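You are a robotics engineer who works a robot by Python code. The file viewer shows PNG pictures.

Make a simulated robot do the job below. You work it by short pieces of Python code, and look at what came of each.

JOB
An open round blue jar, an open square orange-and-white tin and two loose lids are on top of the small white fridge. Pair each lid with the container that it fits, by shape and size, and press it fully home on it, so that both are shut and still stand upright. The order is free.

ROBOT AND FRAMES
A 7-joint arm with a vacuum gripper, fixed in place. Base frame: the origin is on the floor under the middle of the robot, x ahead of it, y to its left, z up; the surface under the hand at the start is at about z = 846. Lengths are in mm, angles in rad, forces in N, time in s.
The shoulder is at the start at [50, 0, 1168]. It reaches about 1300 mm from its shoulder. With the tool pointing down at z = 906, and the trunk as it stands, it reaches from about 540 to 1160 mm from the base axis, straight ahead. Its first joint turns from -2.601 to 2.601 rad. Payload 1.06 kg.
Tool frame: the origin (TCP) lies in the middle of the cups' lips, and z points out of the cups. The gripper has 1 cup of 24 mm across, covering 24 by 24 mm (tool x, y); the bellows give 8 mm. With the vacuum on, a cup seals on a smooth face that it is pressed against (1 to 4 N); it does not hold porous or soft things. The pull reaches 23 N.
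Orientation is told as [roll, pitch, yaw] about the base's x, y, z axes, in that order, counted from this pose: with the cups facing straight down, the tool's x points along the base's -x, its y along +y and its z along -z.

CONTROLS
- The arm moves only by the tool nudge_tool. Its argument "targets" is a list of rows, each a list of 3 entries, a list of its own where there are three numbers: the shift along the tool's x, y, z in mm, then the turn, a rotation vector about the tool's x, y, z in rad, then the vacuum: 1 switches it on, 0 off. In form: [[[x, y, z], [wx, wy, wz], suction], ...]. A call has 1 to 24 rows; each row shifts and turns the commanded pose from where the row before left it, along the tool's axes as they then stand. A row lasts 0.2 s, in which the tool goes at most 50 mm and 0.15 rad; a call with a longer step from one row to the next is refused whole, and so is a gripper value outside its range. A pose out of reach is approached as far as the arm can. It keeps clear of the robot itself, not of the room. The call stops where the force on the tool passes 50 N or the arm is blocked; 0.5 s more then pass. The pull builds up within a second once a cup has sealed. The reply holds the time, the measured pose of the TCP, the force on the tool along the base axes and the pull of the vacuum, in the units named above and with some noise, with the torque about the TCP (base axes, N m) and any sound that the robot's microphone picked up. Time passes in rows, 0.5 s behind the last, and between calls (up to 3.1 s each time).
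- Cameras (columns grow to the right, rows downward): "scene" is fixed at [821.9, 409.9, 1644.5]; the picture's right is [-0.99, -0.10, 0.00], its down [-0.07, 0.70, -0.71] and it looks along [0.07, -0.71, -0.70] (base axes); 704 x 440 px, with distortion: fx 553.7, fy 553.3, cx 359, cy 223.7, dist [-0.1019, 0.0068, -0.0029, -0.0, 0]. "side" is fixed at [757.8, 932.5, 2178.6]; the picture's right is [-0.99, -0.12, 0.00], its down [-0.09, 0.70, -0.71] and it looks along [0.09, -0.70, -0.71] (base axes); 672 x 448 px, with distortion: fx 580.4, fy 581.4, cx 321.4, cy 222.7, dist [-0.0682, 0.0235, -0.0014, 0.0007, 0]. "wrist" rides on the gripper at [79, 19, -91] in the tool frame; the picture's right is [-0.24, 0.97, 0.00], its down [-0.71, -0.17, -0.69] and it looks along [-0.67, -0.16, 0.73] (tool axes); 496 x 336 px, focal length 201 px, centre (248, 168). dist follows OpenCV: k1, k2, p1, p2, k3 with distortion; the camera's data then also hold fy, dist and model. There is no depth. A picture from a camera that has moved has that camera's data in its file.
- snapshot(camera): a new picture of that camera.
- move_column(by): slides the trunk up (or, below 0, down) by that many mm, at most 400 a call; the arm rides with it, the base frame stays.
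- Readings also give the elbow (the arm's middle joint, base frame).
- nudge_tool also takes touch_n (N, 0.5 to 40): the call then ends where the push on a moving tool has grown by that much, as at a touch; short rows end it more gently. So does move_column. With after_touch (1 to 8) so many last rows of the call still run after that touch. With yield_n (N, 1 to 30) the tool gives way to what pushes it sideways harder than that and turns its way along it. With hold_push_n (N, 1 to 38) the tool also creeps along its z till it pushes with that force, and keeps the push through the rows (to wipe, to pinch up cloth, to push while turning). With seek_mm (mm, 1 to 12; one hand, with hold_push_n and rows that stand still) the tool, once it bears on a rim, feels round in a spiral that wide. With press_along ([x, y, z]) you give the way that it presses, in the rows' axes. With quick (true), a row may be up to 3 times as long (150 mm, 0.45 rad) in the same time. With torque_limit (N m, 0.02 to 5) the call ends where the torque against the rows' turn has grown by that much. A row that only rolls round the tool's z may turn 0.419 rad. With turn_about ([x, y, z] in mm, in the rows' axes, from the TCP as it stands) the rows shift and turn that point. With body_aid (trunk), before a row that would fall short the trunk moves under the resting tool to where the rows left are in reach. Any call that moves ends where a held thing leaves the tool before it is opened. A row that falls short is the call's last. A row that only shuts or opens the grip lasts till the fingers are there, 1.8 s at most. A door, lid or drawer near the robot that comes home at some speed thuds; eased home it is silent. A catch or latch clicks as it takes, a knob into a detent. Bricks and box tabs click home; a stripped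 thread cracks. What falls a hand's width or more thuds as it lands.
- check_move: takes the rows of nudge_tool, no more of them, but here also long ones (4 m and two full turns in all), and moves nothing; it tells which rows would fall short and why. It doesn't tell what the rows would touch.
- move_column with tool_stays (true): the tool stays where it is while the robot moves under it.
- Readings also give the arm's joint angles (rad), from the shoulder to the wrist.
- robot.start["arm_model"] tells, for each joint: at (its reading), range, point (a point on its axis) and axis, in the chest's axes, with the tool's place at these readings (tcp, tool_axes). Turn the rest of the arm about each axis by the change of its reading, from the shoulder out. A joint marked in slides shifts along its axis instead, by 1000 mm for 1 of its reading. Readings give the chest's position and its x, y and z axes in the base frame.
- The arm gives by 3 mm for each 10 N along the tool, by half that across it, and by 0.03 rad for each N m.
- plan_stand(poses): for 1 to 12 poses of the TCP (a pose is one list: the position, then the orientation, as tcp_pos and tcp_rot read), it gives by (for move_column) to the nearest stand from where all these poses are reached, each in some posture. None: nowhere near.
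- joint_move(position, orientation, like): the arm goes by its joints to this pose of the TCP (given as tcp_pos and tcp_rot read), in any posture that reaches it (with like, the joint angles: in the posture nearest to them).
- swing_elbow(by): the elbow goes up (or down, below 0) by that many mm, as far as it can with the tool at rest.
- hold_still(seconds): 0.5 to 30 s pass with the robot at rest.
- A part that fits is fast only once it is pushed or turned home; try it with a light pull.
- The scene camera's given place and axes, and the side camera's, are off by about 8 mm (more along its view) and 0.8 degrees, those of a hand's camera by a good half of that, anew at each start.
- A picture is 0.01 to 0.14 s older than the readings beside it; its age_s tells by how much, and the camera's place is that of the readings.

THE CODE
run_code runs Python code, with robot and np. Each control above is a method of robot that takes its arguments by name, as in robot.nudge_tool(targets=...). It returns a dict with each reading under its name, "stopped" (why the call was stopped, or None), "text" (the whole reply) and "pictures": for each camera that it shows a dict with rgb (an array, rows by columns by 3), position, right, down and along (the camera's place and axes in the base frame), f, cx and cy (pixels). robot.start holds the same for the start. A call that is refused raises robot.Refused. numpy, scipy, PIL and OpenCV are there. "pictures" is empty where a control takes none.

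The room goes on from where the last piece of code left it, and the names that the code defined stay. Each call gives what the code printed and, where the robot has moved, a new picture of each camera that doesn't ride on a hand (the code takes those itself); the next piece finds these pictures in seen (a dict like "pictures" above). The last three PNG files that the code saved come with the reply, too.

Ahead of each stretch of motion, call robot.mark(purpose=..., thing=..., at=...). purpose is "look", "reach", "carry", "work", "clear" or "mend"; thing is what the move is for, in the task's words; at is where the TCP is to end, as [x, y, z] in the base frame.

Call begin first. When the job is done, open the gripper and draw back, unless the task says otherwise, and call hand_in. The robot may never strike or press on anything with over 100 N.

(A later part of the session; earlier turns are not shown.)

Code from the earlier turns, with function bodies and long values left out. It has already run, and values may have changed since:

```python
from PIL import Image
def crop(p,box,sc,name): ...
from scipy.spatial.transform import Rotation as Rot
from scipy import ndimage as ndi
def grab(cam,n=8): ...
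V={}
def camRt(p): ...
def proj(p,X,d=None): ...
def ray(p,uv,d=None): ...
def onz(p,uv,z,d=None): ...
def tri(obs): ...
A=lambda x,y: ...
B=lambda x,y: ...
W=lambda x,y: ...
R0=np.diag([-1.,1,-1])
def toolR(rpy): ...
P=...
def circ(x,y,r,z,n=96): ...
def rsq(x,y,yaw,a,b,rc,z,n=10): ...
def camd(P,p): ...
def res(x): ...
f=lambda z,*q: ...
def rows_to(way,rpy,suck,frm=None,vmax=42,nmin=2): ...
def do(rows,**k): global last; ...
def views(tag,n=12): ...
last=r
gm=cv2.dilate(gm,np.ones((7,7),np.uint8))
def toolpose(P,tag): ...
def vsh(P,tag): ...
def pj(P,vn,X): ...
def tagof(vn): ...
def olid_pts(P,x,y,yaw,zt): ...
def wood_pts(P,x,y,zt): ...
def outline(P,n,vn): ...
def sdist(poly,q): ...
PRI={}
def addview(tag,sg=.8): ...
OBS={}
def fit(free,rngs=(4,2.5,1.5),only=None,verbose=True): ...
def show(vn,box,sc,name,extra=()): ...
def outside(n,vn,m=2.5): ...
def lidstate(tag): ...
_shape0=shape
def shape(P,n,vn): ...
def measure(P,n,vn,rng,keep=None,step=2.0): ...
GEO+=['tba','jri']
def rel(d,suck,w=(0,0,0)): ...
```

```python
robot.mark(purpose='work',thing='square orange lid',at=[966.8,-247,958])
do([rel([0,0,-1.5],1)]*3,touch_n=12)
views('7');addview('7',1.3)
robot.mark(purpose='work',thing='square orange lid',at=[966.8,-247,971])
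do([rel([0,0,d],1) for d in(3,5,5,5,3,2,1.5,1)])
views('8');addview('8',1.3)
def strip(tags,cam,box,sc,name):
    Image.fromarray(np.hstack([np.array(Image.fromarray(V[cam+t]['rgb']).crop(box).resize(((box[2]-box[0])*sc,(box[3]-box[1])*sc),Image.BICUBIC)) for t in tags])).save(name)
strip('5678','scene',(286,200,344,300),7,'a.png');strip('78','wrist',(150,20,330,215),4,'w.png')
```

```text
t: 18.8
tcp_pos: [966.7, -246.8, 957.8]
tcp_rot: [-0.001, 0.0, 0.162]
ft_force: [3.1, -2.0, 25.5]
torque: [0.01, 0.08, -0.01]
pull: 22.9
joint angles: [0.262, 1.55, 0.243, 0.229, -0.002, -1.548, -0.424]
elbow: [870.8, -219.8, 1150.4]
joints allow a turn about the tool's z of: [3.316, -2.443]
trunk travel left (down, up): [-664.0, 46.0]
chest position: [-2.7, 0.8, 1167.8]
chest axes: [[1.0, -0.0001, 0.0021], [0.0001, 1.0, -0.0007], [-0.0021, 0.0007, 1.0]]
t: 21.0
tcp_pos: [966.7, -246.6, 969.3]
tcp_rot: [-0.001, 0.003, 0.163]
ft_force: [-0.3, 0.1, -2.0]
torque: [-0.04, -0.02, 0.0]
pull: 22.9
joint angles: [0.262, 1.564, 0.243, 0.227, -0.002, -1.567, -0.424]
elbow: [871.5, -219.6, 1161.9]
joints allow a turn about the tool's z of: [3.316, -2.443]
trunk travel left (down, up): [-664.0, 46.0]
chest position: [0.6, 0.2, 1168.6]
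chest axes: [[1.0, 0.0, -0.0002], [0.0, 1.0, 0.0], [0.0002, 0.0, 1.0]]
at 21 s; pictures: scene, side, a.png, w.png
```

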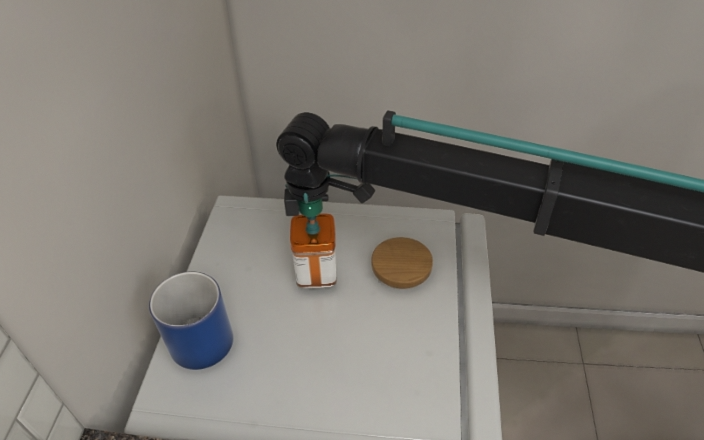

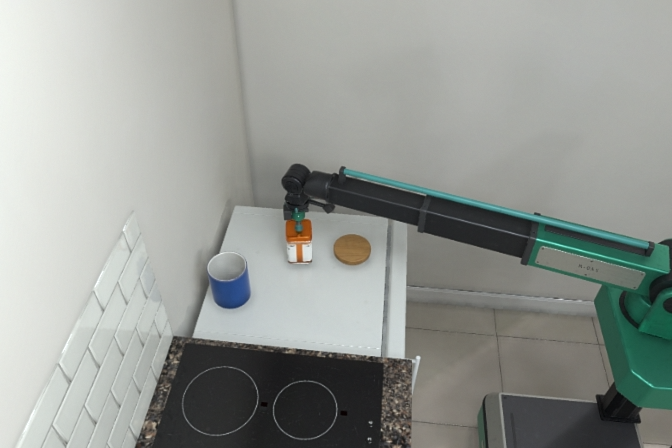

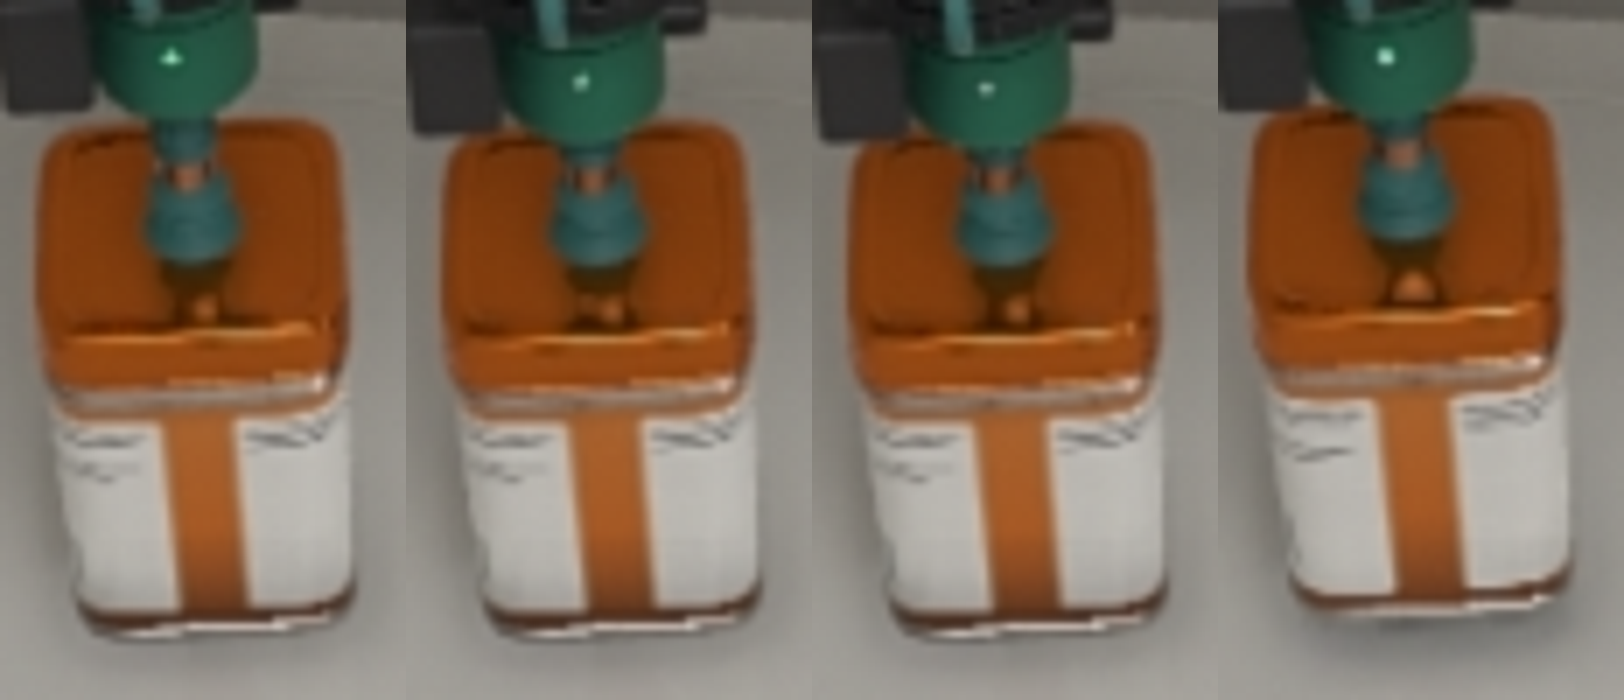

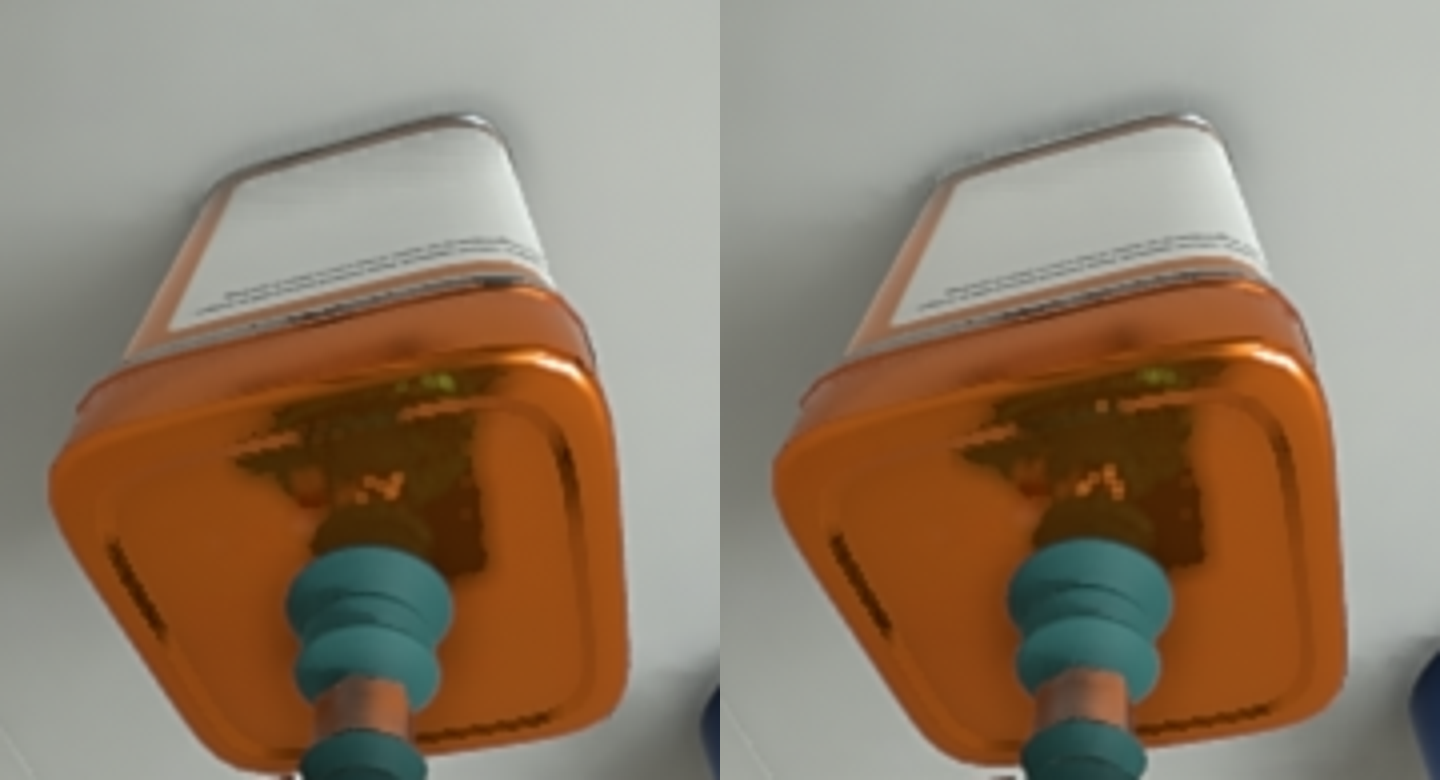

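```python
robot.mark(purpose='work',thing='square tin with its lid',at=[966.7,-246.6,960])
do([rel([0,0,-2],1)]*3+[rel([0,0,-1.2],1)]*7,touch_n=4)
if last['stopped']:
    robot.mark(purpose='clear',thing='square orange lid',at=[966.7,-246.6,985])
    do([rel([0,0,0],0)]*3+[rel([0,0,d],0) for d in(3,6,8,8)])
    print(robot.plan_stand(poses=[[1144,-80,1040,0,0,0],[1144,-80,965,0,0,0],[1149,-80,1000,0,0,0]]))
    if last['pull']<1:
        robot.mark(purpose='reach',thing='round wooden lid',at=[810,-281,920])
        do(rows_to([[940,-252,1030],[815,-280,1030],[810.2,-280.8,920]],[-.001,-.001,0.163],0,vmax=36))
        views('9');addview('9',1.3)
        crop(V['wrist9'],(0,0,496,336),3,'w.png');strip('079','scene',(286,200,344,300),7,'a.png')
```

```text
t: 23.3
tcp_pos: [966.7, -246.8, 961.0]
tcp_rot: [-0.001, 0.001, 0.163]
ft_force: [-0.5, -0.6, -0.9]
torque: [0.01, -0.02, 0.0]
pull: 22.7
joint angles: [0.262, 1.557, 0.243, 0.227, -0.002, -1.559, -0.424]
elbow: [870.8, -221.4, 1155.4]
joints allow a turn about the tool's z of: [3.316, -2.443]
trunk travel left (down, up): [-664.0, 46.0]
chest position: [0.5, 0.2, 1168.5]
chest axes: [[1.0, 0.0, -0.0001], [0.0, 1.0, 0.0], [0.0001, 0.0, 1.0]]
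stopped in row 9: the force on the tool changed by as much as was asked; the commanded pose now lies on the row's line, as far along as the tool got
t: 25.5
tcp_pos: [965.4, -247.0, 984.3]
tcp_rot: [-0.001, 0.001, 0.163]
ft_force: [0.5, -0.2, -0.2]
torque: [0.02, -0.03, 0.0]
pull: 0.1
joint angles: [0.264, 1.581, 0.241, 0.227, -0.002, -1.583, -0.424]
elbow: [869.6, -219.7, 1179.6]
joints allow a turn about the tool's z of: [3.316, -2.443]
trunk travel left (down, up): [-664.0, 46.0]
chest position: [0.3, 0.2, 1168.6]
chest axes: [[1.0, 0.0, 0.0001], [0.0, 1.0, 0.0], [-0.0001, 0.0, 1.0]]
{'stopped': None, 'text': 'by: None', 'by': None, 'pictures': {}}
t: 27.9
tcp_pos: [811.2, -279.6, 920.4]
tcp_rot: [-0.001, 0.001, 0.163]
ft_force: [0.3, 0.7, -0.2]
torque: [-0.03, -0.03, 0.01]
pull: 0.0
joint angles: [0.353, 1.504, 0.173, 0.161, -0.002, -1.506, -0.513]
elbow: [719.8, -244.5, 1121.8]
joints allow a turn about the tool's z of: [3.491, -2.443]
trunk travel left (down, up): [-664.0, 46.0]
chest position: [0.4, 0.2, 1168.6]
chest axes: [[1.0, 0.0, 0.0], [0.0, 1.0, 0.0], [0.0, 0.0, 1.0]]
at 28 s; pictures: scene, side, w.png, a.png
```

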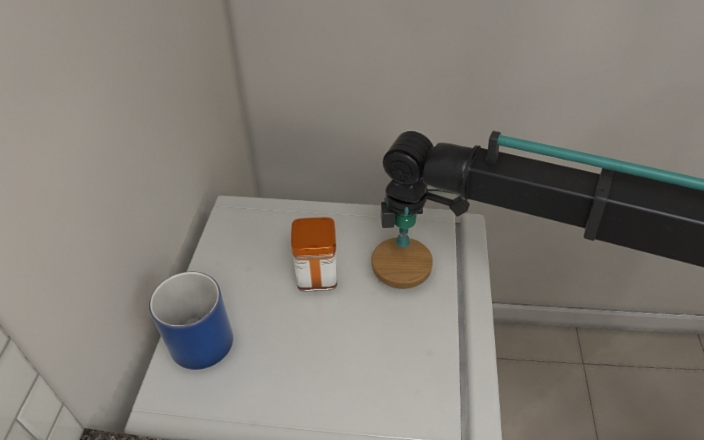

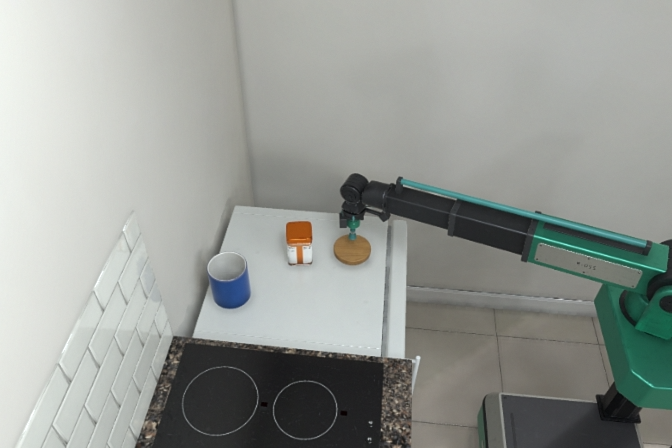

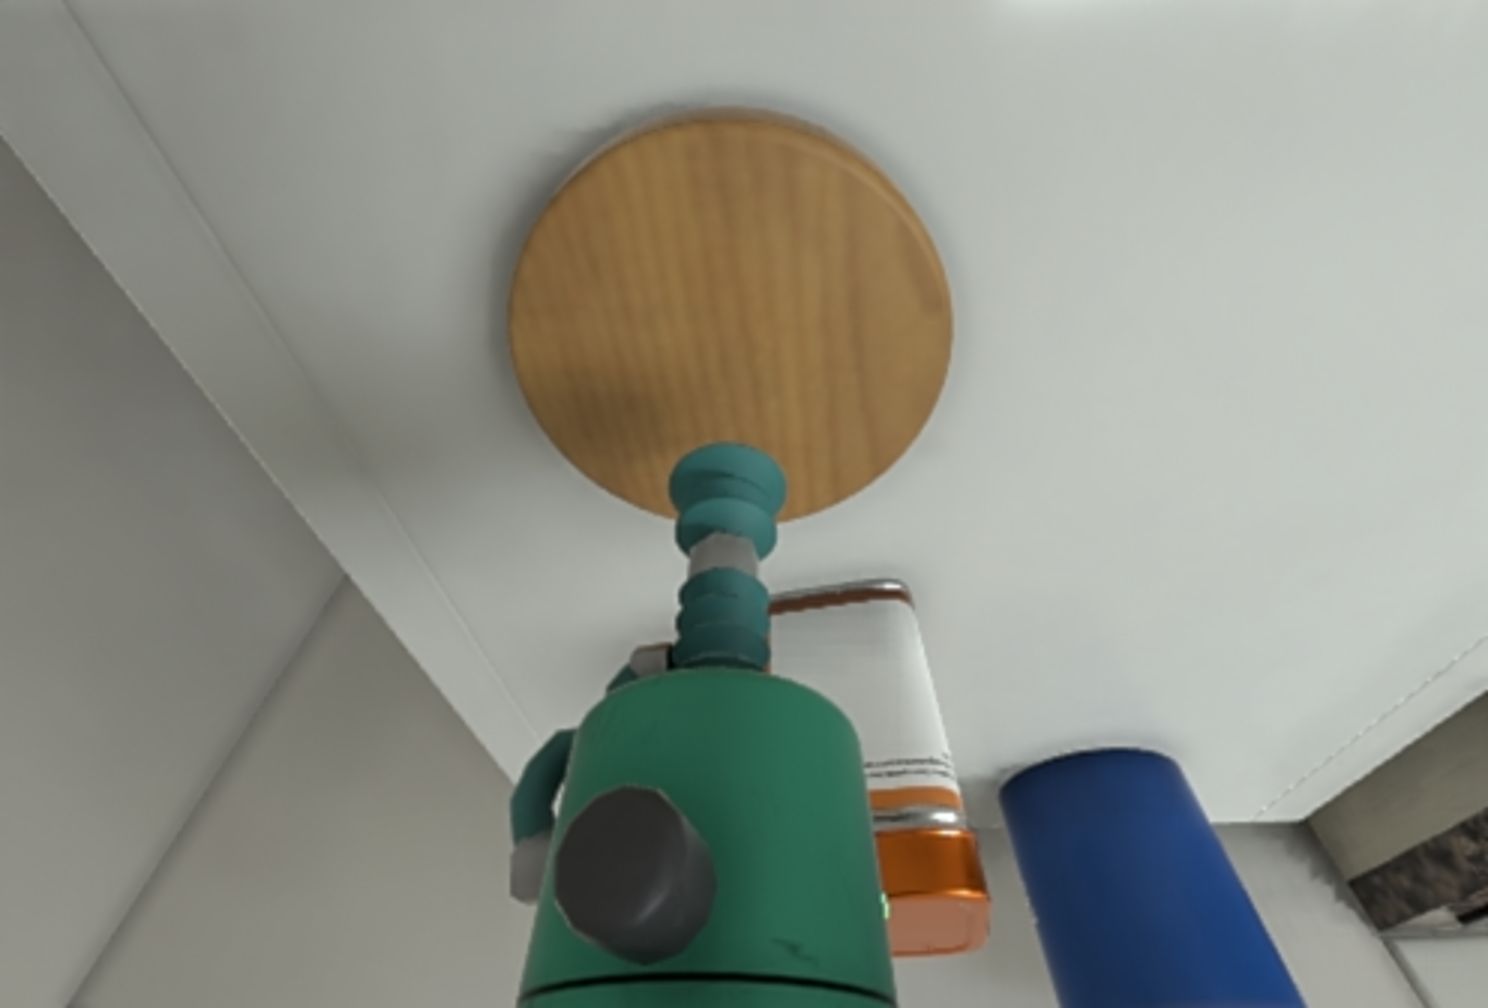

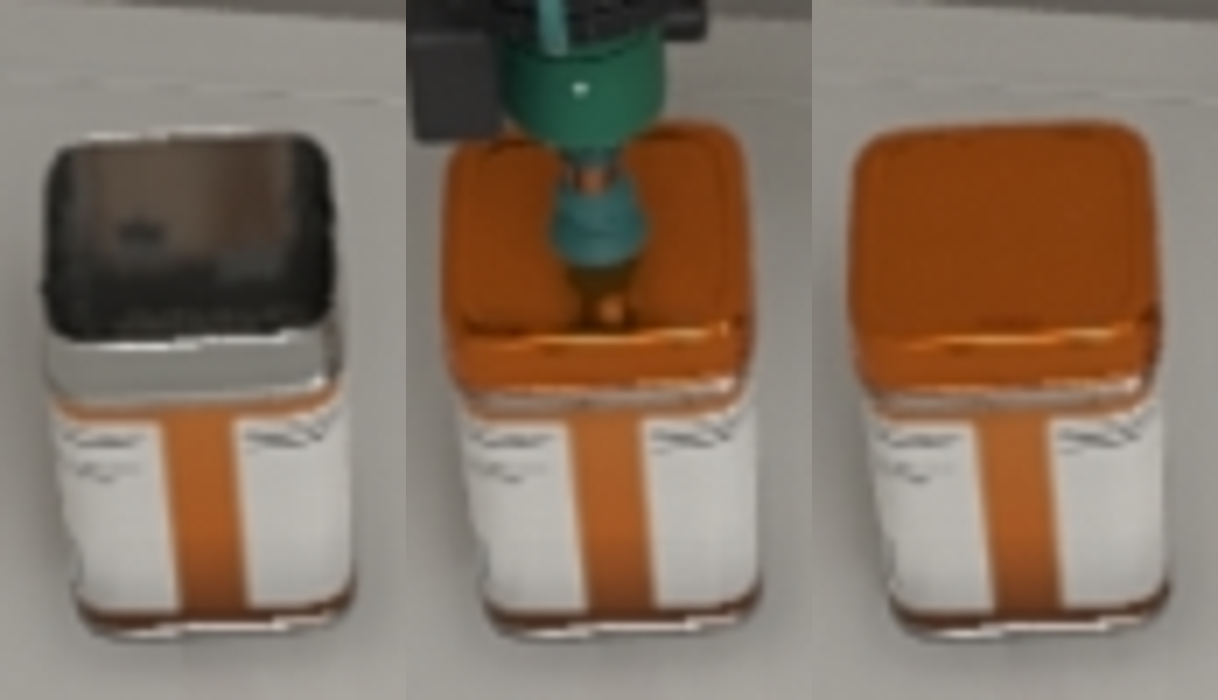

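```python
for x in(1135,1140,1144,1147,1150,1154):
    for z in(970,1000,1040):
        d=np.array([x,-80,z])-last['tcp_pos']
        print(x,z,robot.plan_stand(poses=[[x,-80,z,0,0,0.163]])['by'],robot.check_move(targets=[rel([0,0,130],0),rel(d-[0,0,130],0)])['text'][:230])
OBS[('wood','wrist9')]=None;OBS[('jar','wrist9')]=None
for vn in('scene9','side9'): OBS[('cup',vn)]=lambda a,b:b[1]>-.2
for t in '5678':
    for a in 'xyz': PRI.pop(f'v{t}{a}',None)
fit(['v9x','v9y','v9z'],(4,2),only=[k for k in OBS if k[1].endswith('9')])
fit(list(PRI)+GEO,(1.5,))
print('wood - tcp',np.array([P['wx'],P['wy'],P['wzt']])-toolpose(P,'9')[1])
show('wrist9',(150,20,450,336),4,'w.png')
```

```text
1135 970 None every row is in reach
1135 1000 None every row is in reach
1135 1040 None every row is in reach
1140 970 None every row is in reach
1140 1000 None every row is in reach
1140 1040 None every row is in reach
1144 970 None every row is in reach
1144 1000 None every row is in reach
1144 1040 None every row is in reach
1147 970 None every row is in reach
1147 1000 None every row is in reach
1147 1040 None every row is in reach
1150 970 None every row is in reach
1150 1000 None every row is in reach
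1150 1040 None every row is in reach
1154 970 None every row is in reach
1154 1000 None every row is in reach
1154 1040 None every row is in reach
v9x=-0.75±0.07, v9y=1.67±0.06, v9z=2.15±0.13
wood/wrist9 n188 -0.10 0.10; jar/wrist9 n113 -0.20 0.30; cup/scene9 n11 -0.06 0.16; cup/side9 n6 0.03 0.23
scene0=-0.81±2.22, scene1=-2.61±1.70, scene2=-8.84±2.43, scene3=-0.0052±0.0017, scene4=0.0006±0.0024, scene5=0.0024±0.0020, side0=-2.13±3.88, side1=3.88±3.65, side2=-4.99±4.44, side3=0.0071±0.0022, side4=0.0040±0.0023, side5=0.0047±0.0023, wrist0=4.34±0.27, wrist1=2.53±0.24, wrist2=-4.89±0.60, wrist3=0.0116±0.0010, wrist4=-0.0051±0.0019, wrist5=-0.0035±0.0019, z0=847.99±0.72, oe=2.76±0.62, je=1.71±0.51, cr=12.16±0.12, bscene=-0.14±0.07, bside=-0.13±0.06, bwrist=-0.22±0.06, v0x=1.57±0.76, v0y=1.70±0.75, v0z=0.31±0.66, v1x=-0.31±0.60, v1y=0.12±0.60, v1z=-0.47±0.55, v2x=-0.26±0.61, v2y=0.94±0.61, v2z=-0.04±0.59, v3x=1.27±0.63, v3y=0.36±0.64, v3z=-0.36±0.57, hrx=-0.0020±0.0024, hry=0.0017±0.0025, v4x=2.07±0.63, v4y=-0.34±0.64, v4z=0.69±0.55, v9x=-0.28±0.58, v9y=1.85±0.57, v9z=1.49±0.56, ox=810.60±0.66, oy=-79.13±0.63, oyaw=-0.0000±0.0035, oa=38.46±0.15, orc=15.11±0.21, oh=19.06±0.35, wx=810.57±0.64, wy=-279.45±0.60, wr=57.41±0.20, wzt=876.53±0.69, wh=17.31±0.37, jx=1144.54±1.05, jy=-78.90±0.99, jr=55.26±0.19, jzt=971.03±0.75, tx=969.32±0.70, ty=-246.60±0.66, tyaw=0.1627±0.0047, ta=35.66±0.19, trc=13.08±0.46, tzt=962.32±0.66, hx=1.22±0.31, hy=-0.55±0.19, hyaw=0.0031±0.0036, hz=0.46±0.57, tba=38.03±0.29, jri=52.12±0.19
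olid/scene0 n80 -0.02 0.15; wood/scene0 n90 0.12 0.13; jar/scene0 n77 -0.08 0.10; rim/scene0 n65 0.00 0.18; olid/side0 n49 -0.01 0.15; wood/side0 n55 0.09 0.09; jar/side0 n45 -0.08 0.09; rim/side0 n39 -0.18 0.27; olid/wrist0 n86 -0.03 0.13; wood/wrist0 n81 -0.07 0.16; jar/wrist0 n69 -0.14 0.14; rim/wrist0 n50 -0.02 0.15; olid/wrist1 n151 -0.00 0.11; wood/wrist1 n69 -0.02 0.08; rim/wrist1 n87 -0.15 0.15; jar/wrist1 n48 -0.09 0.13; cup/wrist0 n32 0.11 0.24; cup/scene0 n11 0.07 0.12; cup/side0 n6 -0.02 0.08; cup/scene1 n13 0.24 0.24; cup/side1 n8 0.13 0.13; olid/wrist2 n190 -0.00 0.14; wood/wrist2 n53 0.09 0.11; jar/wrist2 n35 0.15 0.27; holid/scene3 n60 -0.07 0.19; holid/side3 n35 0.01 0.16; holid/wrist3 n190 0.10 0.31; rim/wrist3 n62 0.03 0.19; jar/wrist3 n96 0.03 0.14; holid/scene4 n60 0.09 0.26; holid/side4 n34 0.03 0.10; holid/wrist4 n191 -0.09 0.24; jar/wrist4 n118 0.14 0.14; tbase/wrist0 n13 -0.39 0.39; tbase/wrist1 n36 0.14 0.15; tbase/wrist2 n31 0.12 0.13; tbase/wrist3 n29 0.06 0.08; tbase/wrist4 n32 -0.10 0.17; jin/scene0 n95 -0.06 0.10; jin/side0 n45 -0.08 0.13; jin/wrist0 n39 0.16 0.26; jin/wrist3 n98 0.09 0.20; jin/wrist4 n82 -0.01 0.18; wood/wrist9 n178 -0.05 0.12; jar/wrist9 n113 -0.03 0.13; cup/scene9 n11 -0.12 0.17; cup/side9 n6 -0.09 0.10
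wood - tcp [ -0.5347  -0.5636 -43.9308]
at 28 s; pictures: scene, side, w.png
```

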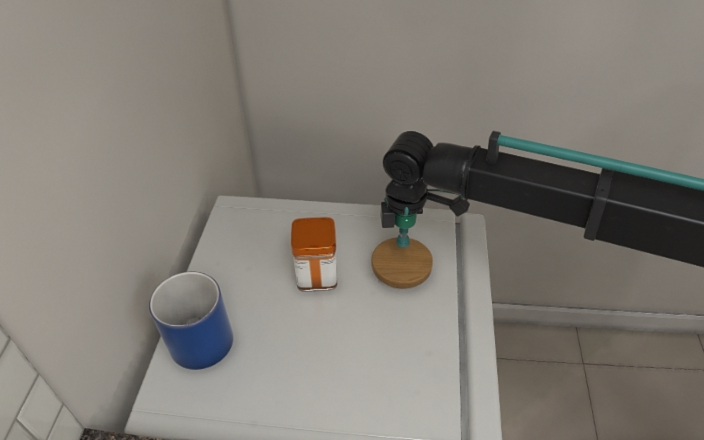

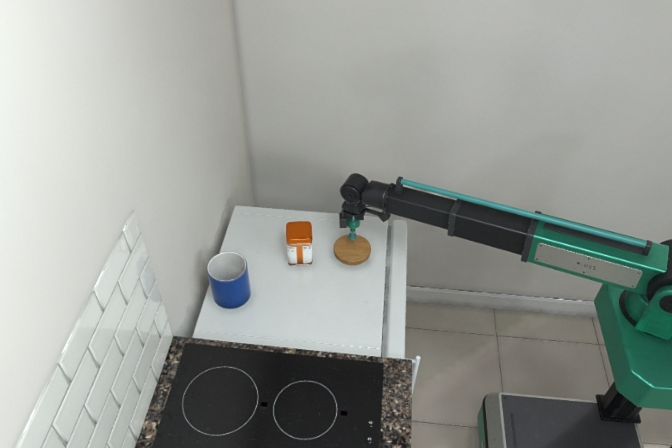

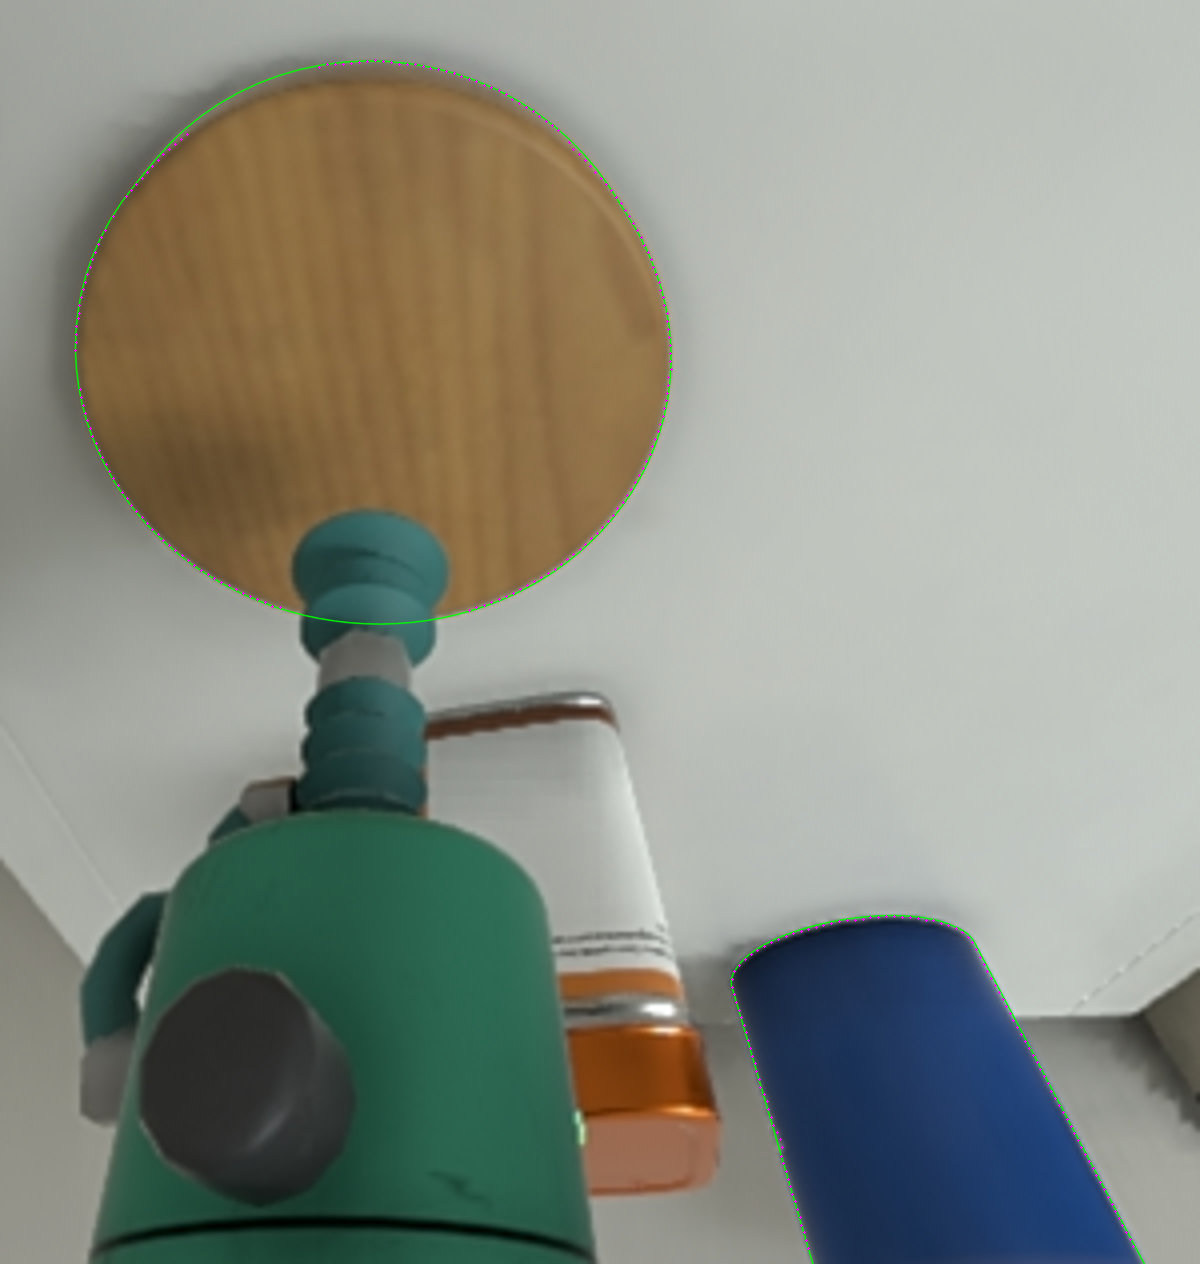

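```python
robot.mark(purpose='reach',thing='round wooden lid',at=[810,-280,875])
do([rel([-.3,-.15,-8.5],0)]*4+[rel([0,0,-d],1) for d in(4,3,2,2,2,2,2,2)],touch_n=3)
views('a');addview('a',1.3)
if last['pull']>15:
    rows=rows_to([[810,-280,1090],[900,-205,1085],[1143,-79.5,1045]],[-.001,0.,0.163],1,vmax=36)
    p=np.array(last['tcp_pos']);path=p+np.cumsum([toolR(last['tcp_rot'])@r[0] for r in rows],0)
    near=np.linalg.norm(path[:,:2]-[969,-247],axis=1)<125
    print(len(rows),'lowest lid bottom near tin',path[near,2].min()-29)
    assert path[near,2].min()-29>980
    robot.mark(purpose='carry',thing='round wooden lid',at=[1143,-79.5,1045])
    do(rows)
    views('b');addview('b',1.3)
    crop(V['wristb'],(0,0,496,336),3,'w.png')
```

```text
t: 31.0
tcp_pos: [811.8, -282.3, 876.9]
tcp_rot: [-0.003, -0.005, 0.163]
ft_force: [-0.6, 0.0, 0.7]
torque: [-0.03, 0.07, -0.01]
pull: 23.1
joint angles: [0.354, 1.45, 0.175, 0.162, 0.002, -1.445, -0.517]
elbow: [717.2, -248.5, 1083.3]
joints allow a turn about the tool's z of: [3.491, -2.443]
trunk travel left (down, up): [-663.0, 47.0]
chest position: [0.3, 0.3, 1168.5]
chest axes: [[1.0, 0.0, 0.0001], [0.0, 1.0, 0.0], [-0.0001, 0.0, 1.0]]
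stopped in row 10: the force on the tool changed by as much as was asked; the commanded pose now lies on the row's line, as far along as the tool got
22 lowest lid bottom near tin 1015.3055444174436
t: 35.8
tcp_pos: [1140.7, -78.2, 1046.0]
tcp_rot: [0.007, 0.001, 0.161]
ft_force: [-0.3, 0.4, -0.8]
torque: [-0.03, 0.01, -0.03]
pull: 23.4
joint angles: [0.073, 1.634, 0.314, 0.302, 0.005, -1.639, -0.234]
elbow: [1042.3, -74.0, 1230.6]
joints allow a turn about the tool's z of: [3.142, -2.618]
trunk travel left (down, up): [-663.0, 47.0]
chest position: [0.4, 0.2, 1168.6]
chest axes: [[1.0, 0.0, 0.0], [0.0, 1.0, 0.0], [0.0, 0.0, 1.0]]
at 36 s; pictures: scene, side, w.png
```

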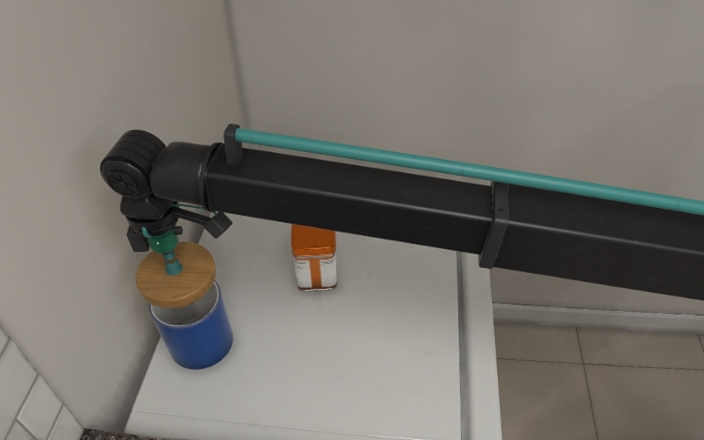

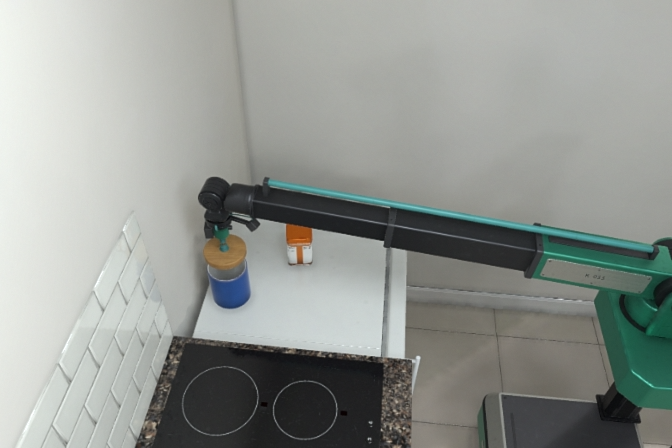

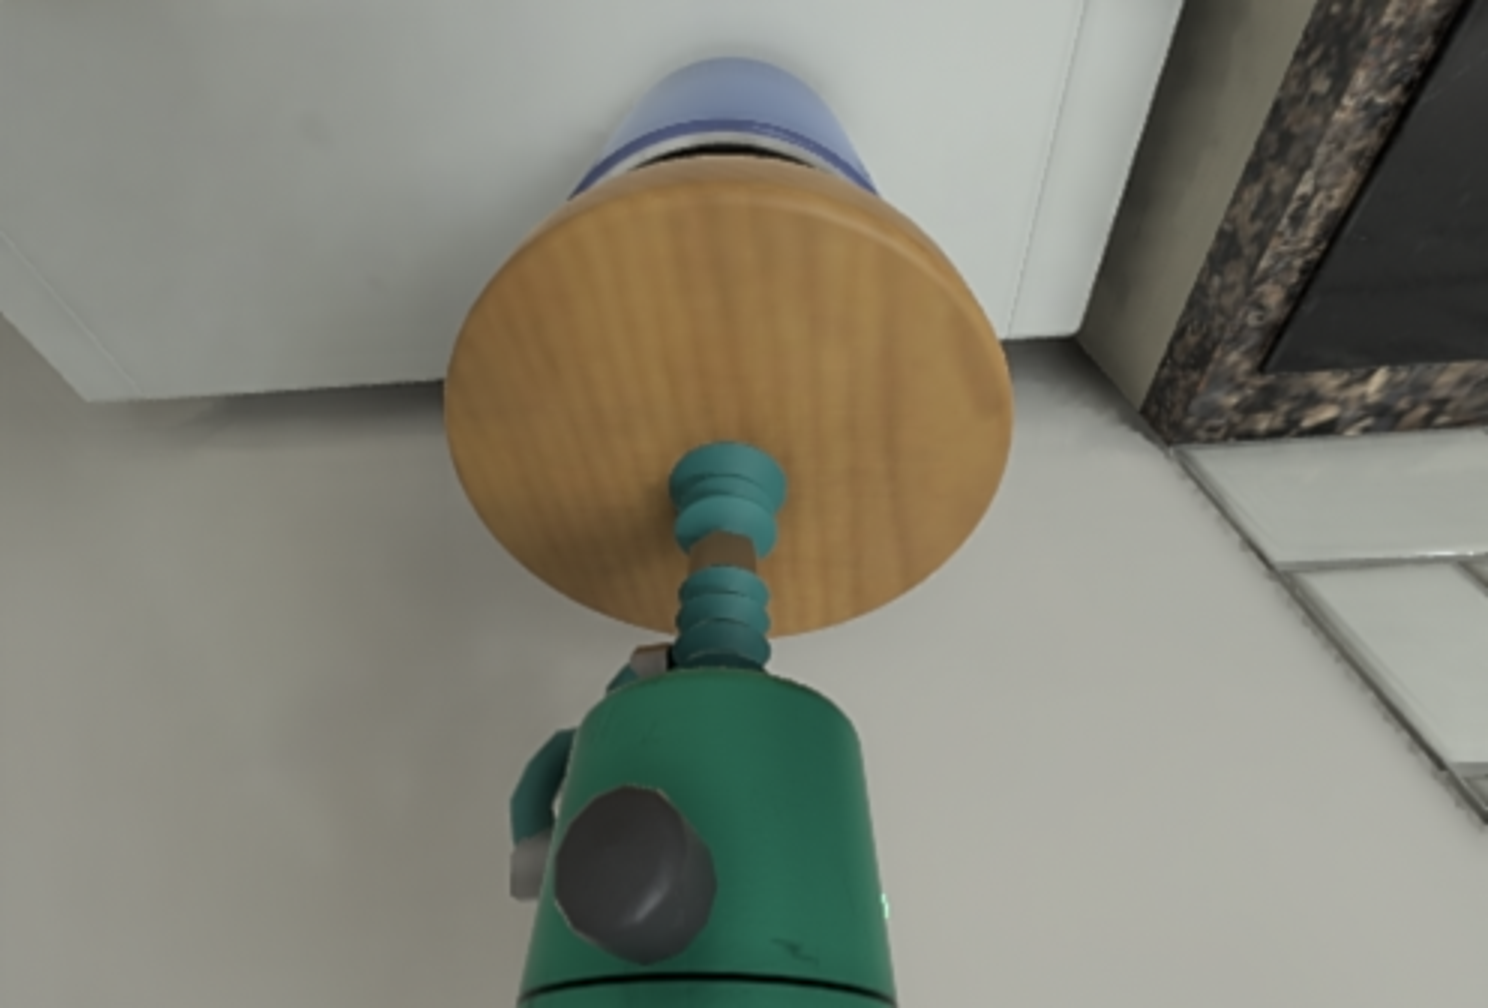

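```python
for t in '9ab':
    Rt,tp=toolpose(P,t);print(t,Rot.from_matrix(Rt@R0).as_euler('xyz'),V['wrist'+t]['rd']['tcp_rot'],tp-vsh(P,t)-V['wrist'+t]['rd']['tcp_pos'])
ea=Rot.from_matrix(toolpose(P,'a')[0]@R0).as_euler('xyz')
P.update(gx=-.5,gy=1.,gz=0.,grx=-ea[0],gry=-ea[1]);PRI.update(grx=(-ea[0],.002),gry=(-ea[1],.002))
OBS[('wood','wrista')]=None;OBS[('jar','wrista')]=None
for c in('scene','side','wrist'): OBS[('hwood',c+'b')]=None if c=='wrist' else (lambda a,b:b[1]>-.6)
OBS[('jar','wristb')]=outside('hwood','wristb');OBS[('jin','wristb')]=outside('hwood','wristb',2)
fit('vax vay vaz vbx vby vbz gx gy gz'.split(),(5,3,2),only=[k for k in OBS if k[1][-1] in 'ab'])
GEO+=['gx','gy','gz']
fit(list(PRI)+GEO,(2,1.5))
def wstate(tag):
    Rt,t=toolpose(P,tag);Rl=Rt@R0@Rot.from_rotvec([P['grx'],P['gry'],0]).as_matrix();c=t+Rl@[P['gx'],P['gy'],P['gz']-28.5]
    print('jar - plug bottom',np.array([P['jx'],P['jy'],P['jzt']])-c,'lid rpy',Rot.from_matrix(Rl).as_euler('xyz'),'true-reading',t-V['wrist'+tag]['rd']['tcp_pos'])
wstate('b');print(np.array([P['wx'],P['wy'],P['wzt']])-toolpose(P,'a')[1])
show('wristb',(140,10,350,225),6,'w.png');show('sceneb',(120,230,250,380),8,'a.png',['jin','jar'])
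```

```text
9 [-0.0005  0.0018  0.1612] [-0.001, 0.001, 0.163] [ 0.1875 -1.1433 -1.4326]
a [-0.0003 -0.0044  0.1614] [-0.003, -0.005, 0.163] [-1.2591  1.4786  0.0555]
b [0.0075 0.0028 0.1627] [0.007, 0.001, 0.161] [ 0.5855 -0.8202 -1.6651]
vax=0.48±0.05, vay=0.95±0.04, vaz=-0.59±0.07, vbx=1.80±0.09, vby=1.65±0.14, vbz=-1.44±0.36, gx=-0.51±0.05, gy=0.51±0.05, gz=0.10±0.08
wood/wrista n232 -0.08 0.11; jar/wrista n89 -0.08 0.29; hwood/sceneb n70 0.12 0.24; hwood/sideb n40 0.03 0.13; hwood/wristb n244 0.02 0.18; jar/wristb n54 -0.08 0.09; jin/wristb n36 0.00 0.20
scene0=-1.86±1.95, scene1=-2.77±1.56, scene2=-7.94±2.02, scene3=-0.0053±0.0016, scene4=0.0016±0.0021, scene5=0.0033±0.0017, side0=-2.36±3.68, side1=3.38±3.38, side2=-3.12±3.76, side3=0.0068±0.0020, side4=0.0041±0.0022, side5=0.0058±0.0020, wrist0=4.40±0.25, wrist1=2.59±0.23, wrist2=-4.73±0.59, wrist3=0.0117±0.0008, wrist4=-0.0050±0.0016, wrist5=-0.0021±0.0016, z0=848.50±0.67, oe=2.79±0.61, je=1.91±0.43, cr=12.13±0.12, bscene=-0.14±0.06, bside=-0.12±0.05, bwrist=-0.21±0.06, v0x=1.75±0.68, v0y=1.87±0.68, v0z=0.25±0.59, v1x=-0.01±0.53, v1y=0.12±0.53, v1z=0.01±0.49, v2x=0.05±0.53, v2y=0.98±0.53, v2z=0.45±0.52, v3x=1.15±0.51, v3y=0.34±0.52, v3z=-0.16±0.50, hrx=-0.0016±0.0023, hry=0.0016±0.0025, v4x=1.98±0.51, v4y=-0.33±0.52, v4z=0.94±0.49, v9x=-0.20±0.51, v9y=1.87±0.50, v9z=1.78±0.49, vax=0.59±0.51, vay=0.98±0.50, vaz=-0.33±0.51, vbx=1.60±0.76, vby=1.17±0.77, vbz=-0.98±0.67, grx=-0.0015±0.0016, gry=0.0034±0.0017, ox=811.02±0.59, oy=-79.02±0.55, oyaw=-0.0008±0.0032, oa=38.42±0.14, orc=15.08±0.21, oh=19.09±0.35, wx=810.83±0.57, wy=-279.34±0.53, wr=57.40±0.17, wzt=876.73±0.64, wh=17.38±0.25, jx=1144.41±0.83, jy=-79.15±0.79, jr=55.20±0.16, jzt=971.54±0.68, tx=969.30±0.59, ty=-246.49±0.55, tyaw=0.1609±0.0045, ta=35.64±0.18,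 trc=13.14±0.46, tzt=962.64±0.63, hx=1.31±0.31, hy=-0.48±0.20, hyaw=0.0021±0.0033, hz=0.49±0.58, tba=37.99±0.26, jri=52.05±0.16, gx=-0.35±0.30, gy=0.60±0.20, gz=0.01±0.46
olid/scene0 n80 -0.01 0.14; wood/scene0 n90 0.14 0.14; jar/scene0 n77 -0.07 0.13; rim/scene0 n65 0.04 0.16; olid/side0 n49 0.02 0.12; wood/side0 n55 0.03 0.08; jar/side0 n45 -0.08 0.08; rim/side0 n39 -0.17 0.27; olid/wrist0 n86 0.01 0.11; wood/wrist0 n81 -0.09 0.11; jar/wrist0 n69 -0.10 0.11; rim/wrist0 n50 0.00 0.19; olid/wrist1 n151 0.01 0.11; wood/wrist1 n69 0.01 0.09; rim/wrist1 n87 -0.19 0.19; jar/wrist1 n48 -0.09 0.11; cup/wrist0 n32 0.11 0.31; cup/scene0 n11 0.14 0.14; cup/side0 n6 0.03 0.05; cup/scene1 n13 0.25 0.25; cup/side1 n8 0.13 0.13; olid/wrist2 n190 0.00 0.11; wood/wrist2 n53 0.11 0.12; jar/wrist2 n35 0.20 0.29; holid/scene3 n59 -0.07 0.17; holid/side3 n35 0.02 0.13; holid/wrist3 n190 0.11 0.31; rim/wrist3 n63 0.01 0.20; jar/wrist3 n96 0.01 0.11; holid/scene4 n60 0.04 0.25; holid/side4 n34 0.02 0.08; holid/wrist4 n191 -0.09 0.21; jar/wrist4 n119 0.11 0.11; tbase/wrist0 n14 -0.44 0.44; tbase/wrist1 n35 0.11 0.11; tbase/wrist2 n31 0.21 0.21; tbase/wrist3 n29 0.01 0.11; tbase/wrist4 n33 -0.09 0.19; jin/scene0 n95 -0.07 0.13; jin/side0 n45 -0.08 0.08; jin/wrist0 n40 0.20 0.25; jin/wrist3 n98 0.09 0.19; jin/wrist4 n85 0.01 0.18; wood/wrist9 n178 -0.00 0.10; jar/wrist9 n113 -0.19 0.21; cup/scene9 n11 0.04 0.24; cup/side9 n6 0.02 0.12; wood/wrista n232 0.00 0.10; jar/wrista n89 0.02 0.19; hwood/sceneb n69 0.05 0.15; hwood/sideb n40 0.02 0.13; hwood/wristb n243 0.01 0.11; jar/wristb n52 0.01 0.10; jin/wristb n36 -0.04 0.20
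jar - plug bottom [  2.175   -1.9745 -43.3386] lid rpy [0.006  0.0062 0.1627] true-reading [ 2.181   0.3545 -2.6459]
[-0.2946  0.4999  0.1078]
at 36 s; pictures: w.png, a.png
```

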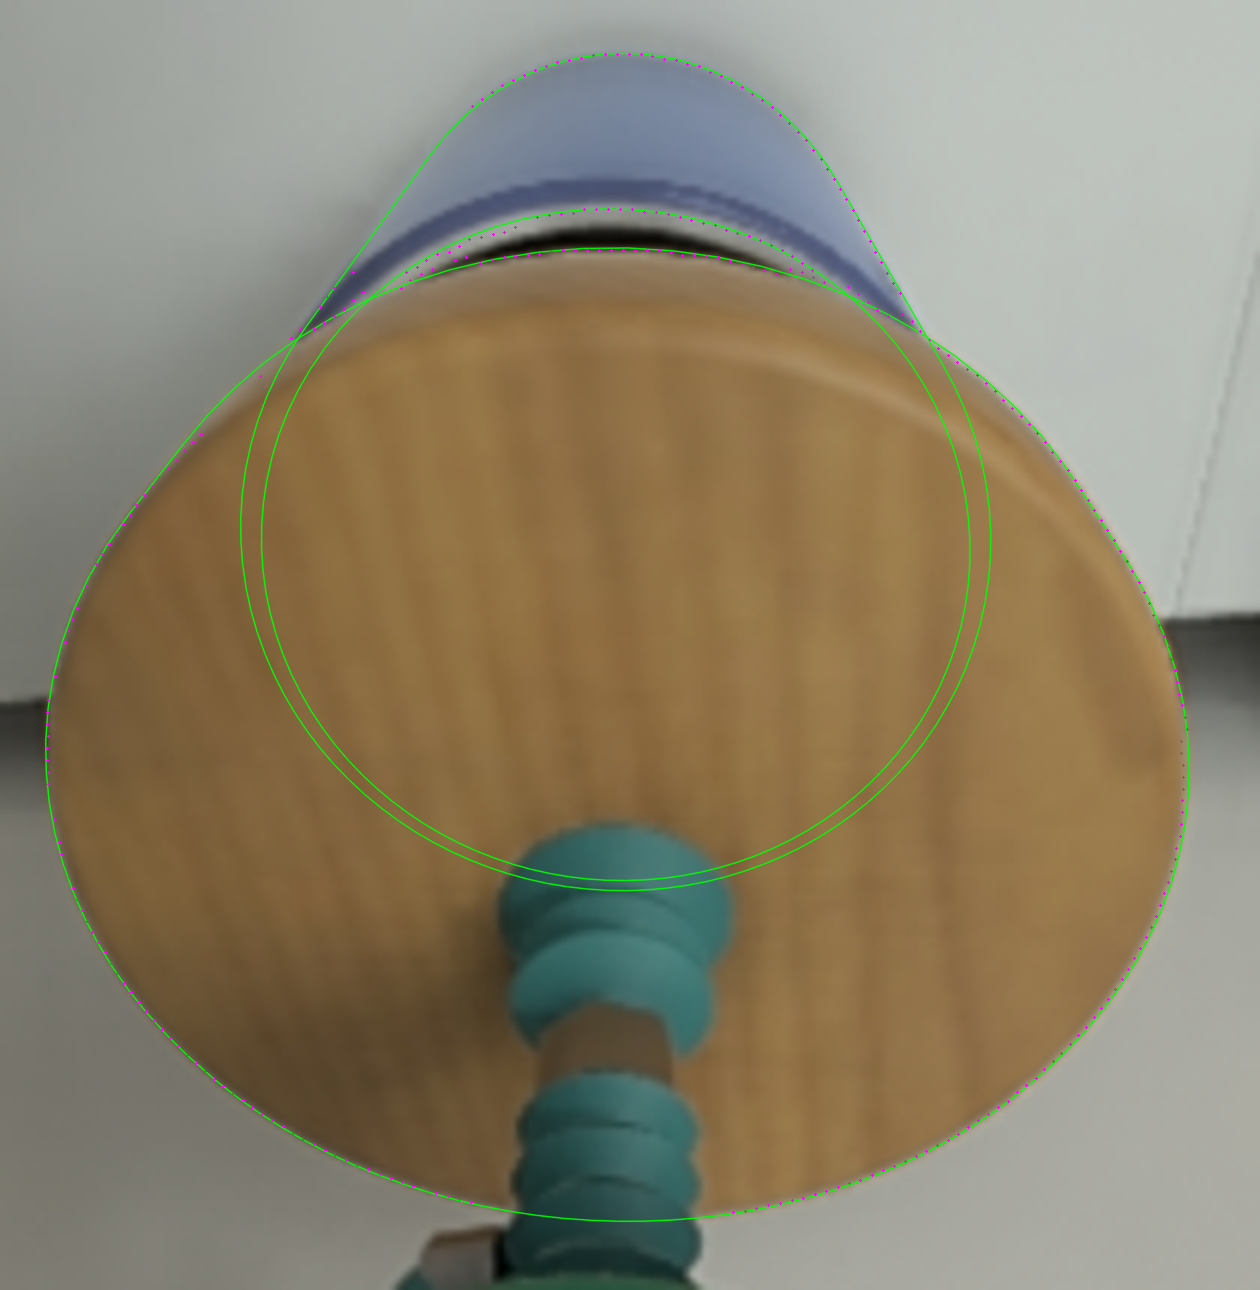

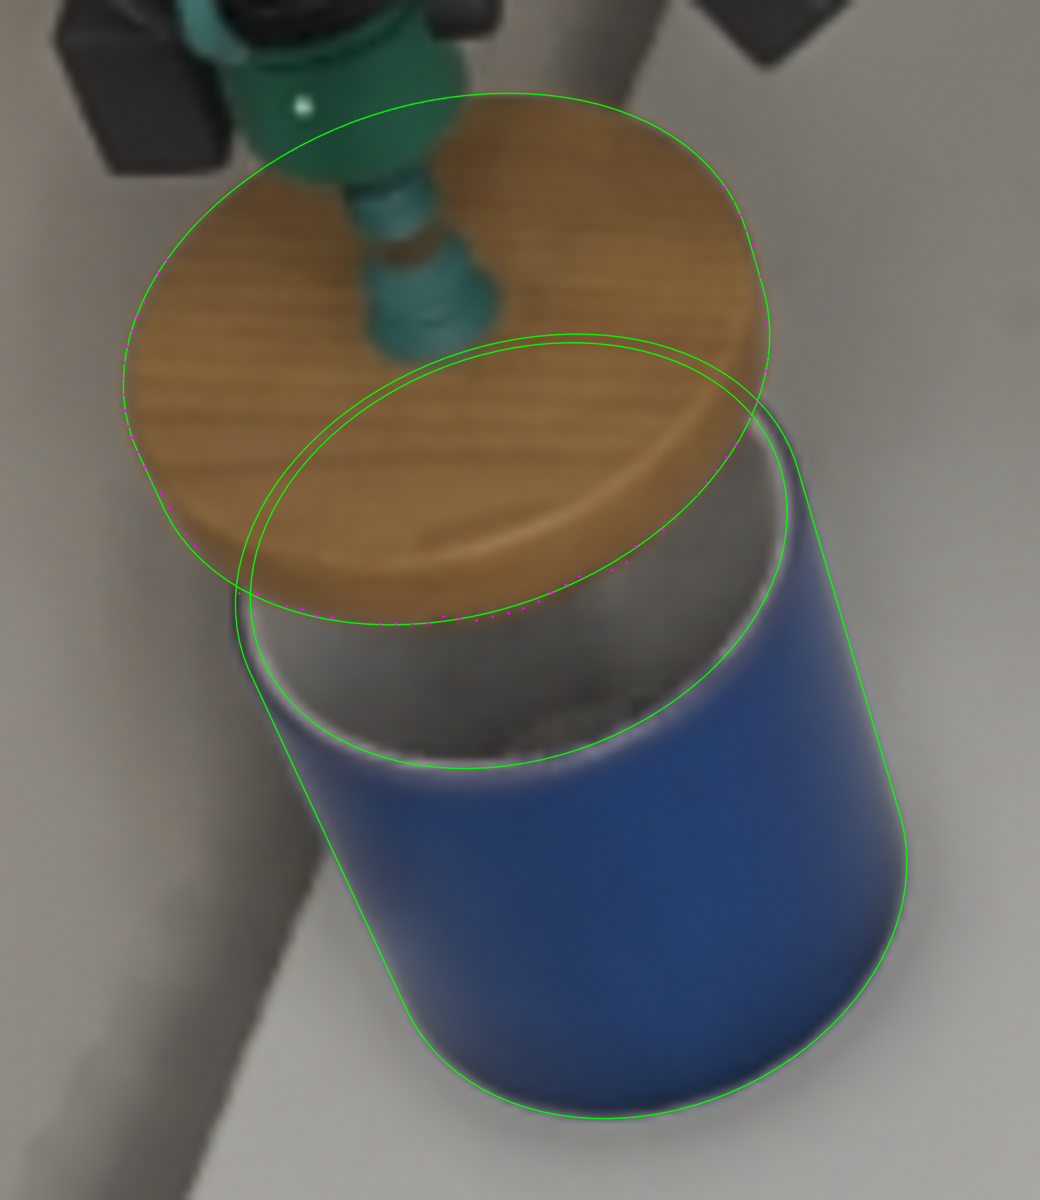

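```python
tgt=np.array(last['tcp_pos'])+[2.0,-1.8,-38.5]
robot.mark(purpose='carry',thing='round wooden lid',at=tgt.round(1).tolist())
do(rows_to([tgt+[0,0,15],tgt],[.001,-.004,.161],1,vmax=15))
views('c');addview('c',1.5)
for c in('scene','side','wrist'): OBS[('hwood',c+'c')]=None if c=='wrist' else (lambda a,b:b[1]>-.6)
OBS[('jar','wristc')]=outside('hwood','wristc')
fit('vcx vcy vcz'.split(),(4,2.5,1.5),only=[k for k in OBS if k[1][-1]=='c'])
wstate('c')
show('wristc',(140,10,350,225),6,'w.png');show('scenec',(120,230,250,380),8,'a.png',['jin'])
```

```text
t: 37.0
tcp_pos: [1143.8, -79.6, 1006.1]
tcp_rot: [-0.003, -0.006, 0.161]
ft_force: [-0.3, -0.2, -0.9]
torque: [0.02, 0.0, 0.02]
pull: 23.2
joint angles: [0.073, 1.599, 0.314, 0.302, -0.002, -1.592, -0.234]
elbow: [1040.7, -70.6, 1197.2]
joints allow a turn about the tool's z of: [3.142, -2.618]
trunk travel left (down, up): [-663.0, 47.0]
chest position: [0.4, 0.2, 1168.6]
chest axes: [[1.0, 0.0, 0.0], [0.0, 1.0, 0.0], [0.0, 0.0, 1.0]]
vcx=1.26±0.11, vcy=0.15±0.15, vcz=-1.34±0.37
hwood/scenec n68 0.13 0.23; hwood/sidec n40 0.01 0.24; hwood/wristc n247 -0.09 0.11; jar/wristc n49 0.01 0.10
jar - plug bottom [-0.1311 -0.9178 -4.504 ] lid rpy [-0.0042 -0.0019  0.1616] true-reading [ 1.1114  0.9467 -1.5708]
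at 37 s; pictures: scene, side, w.png, a.png
```

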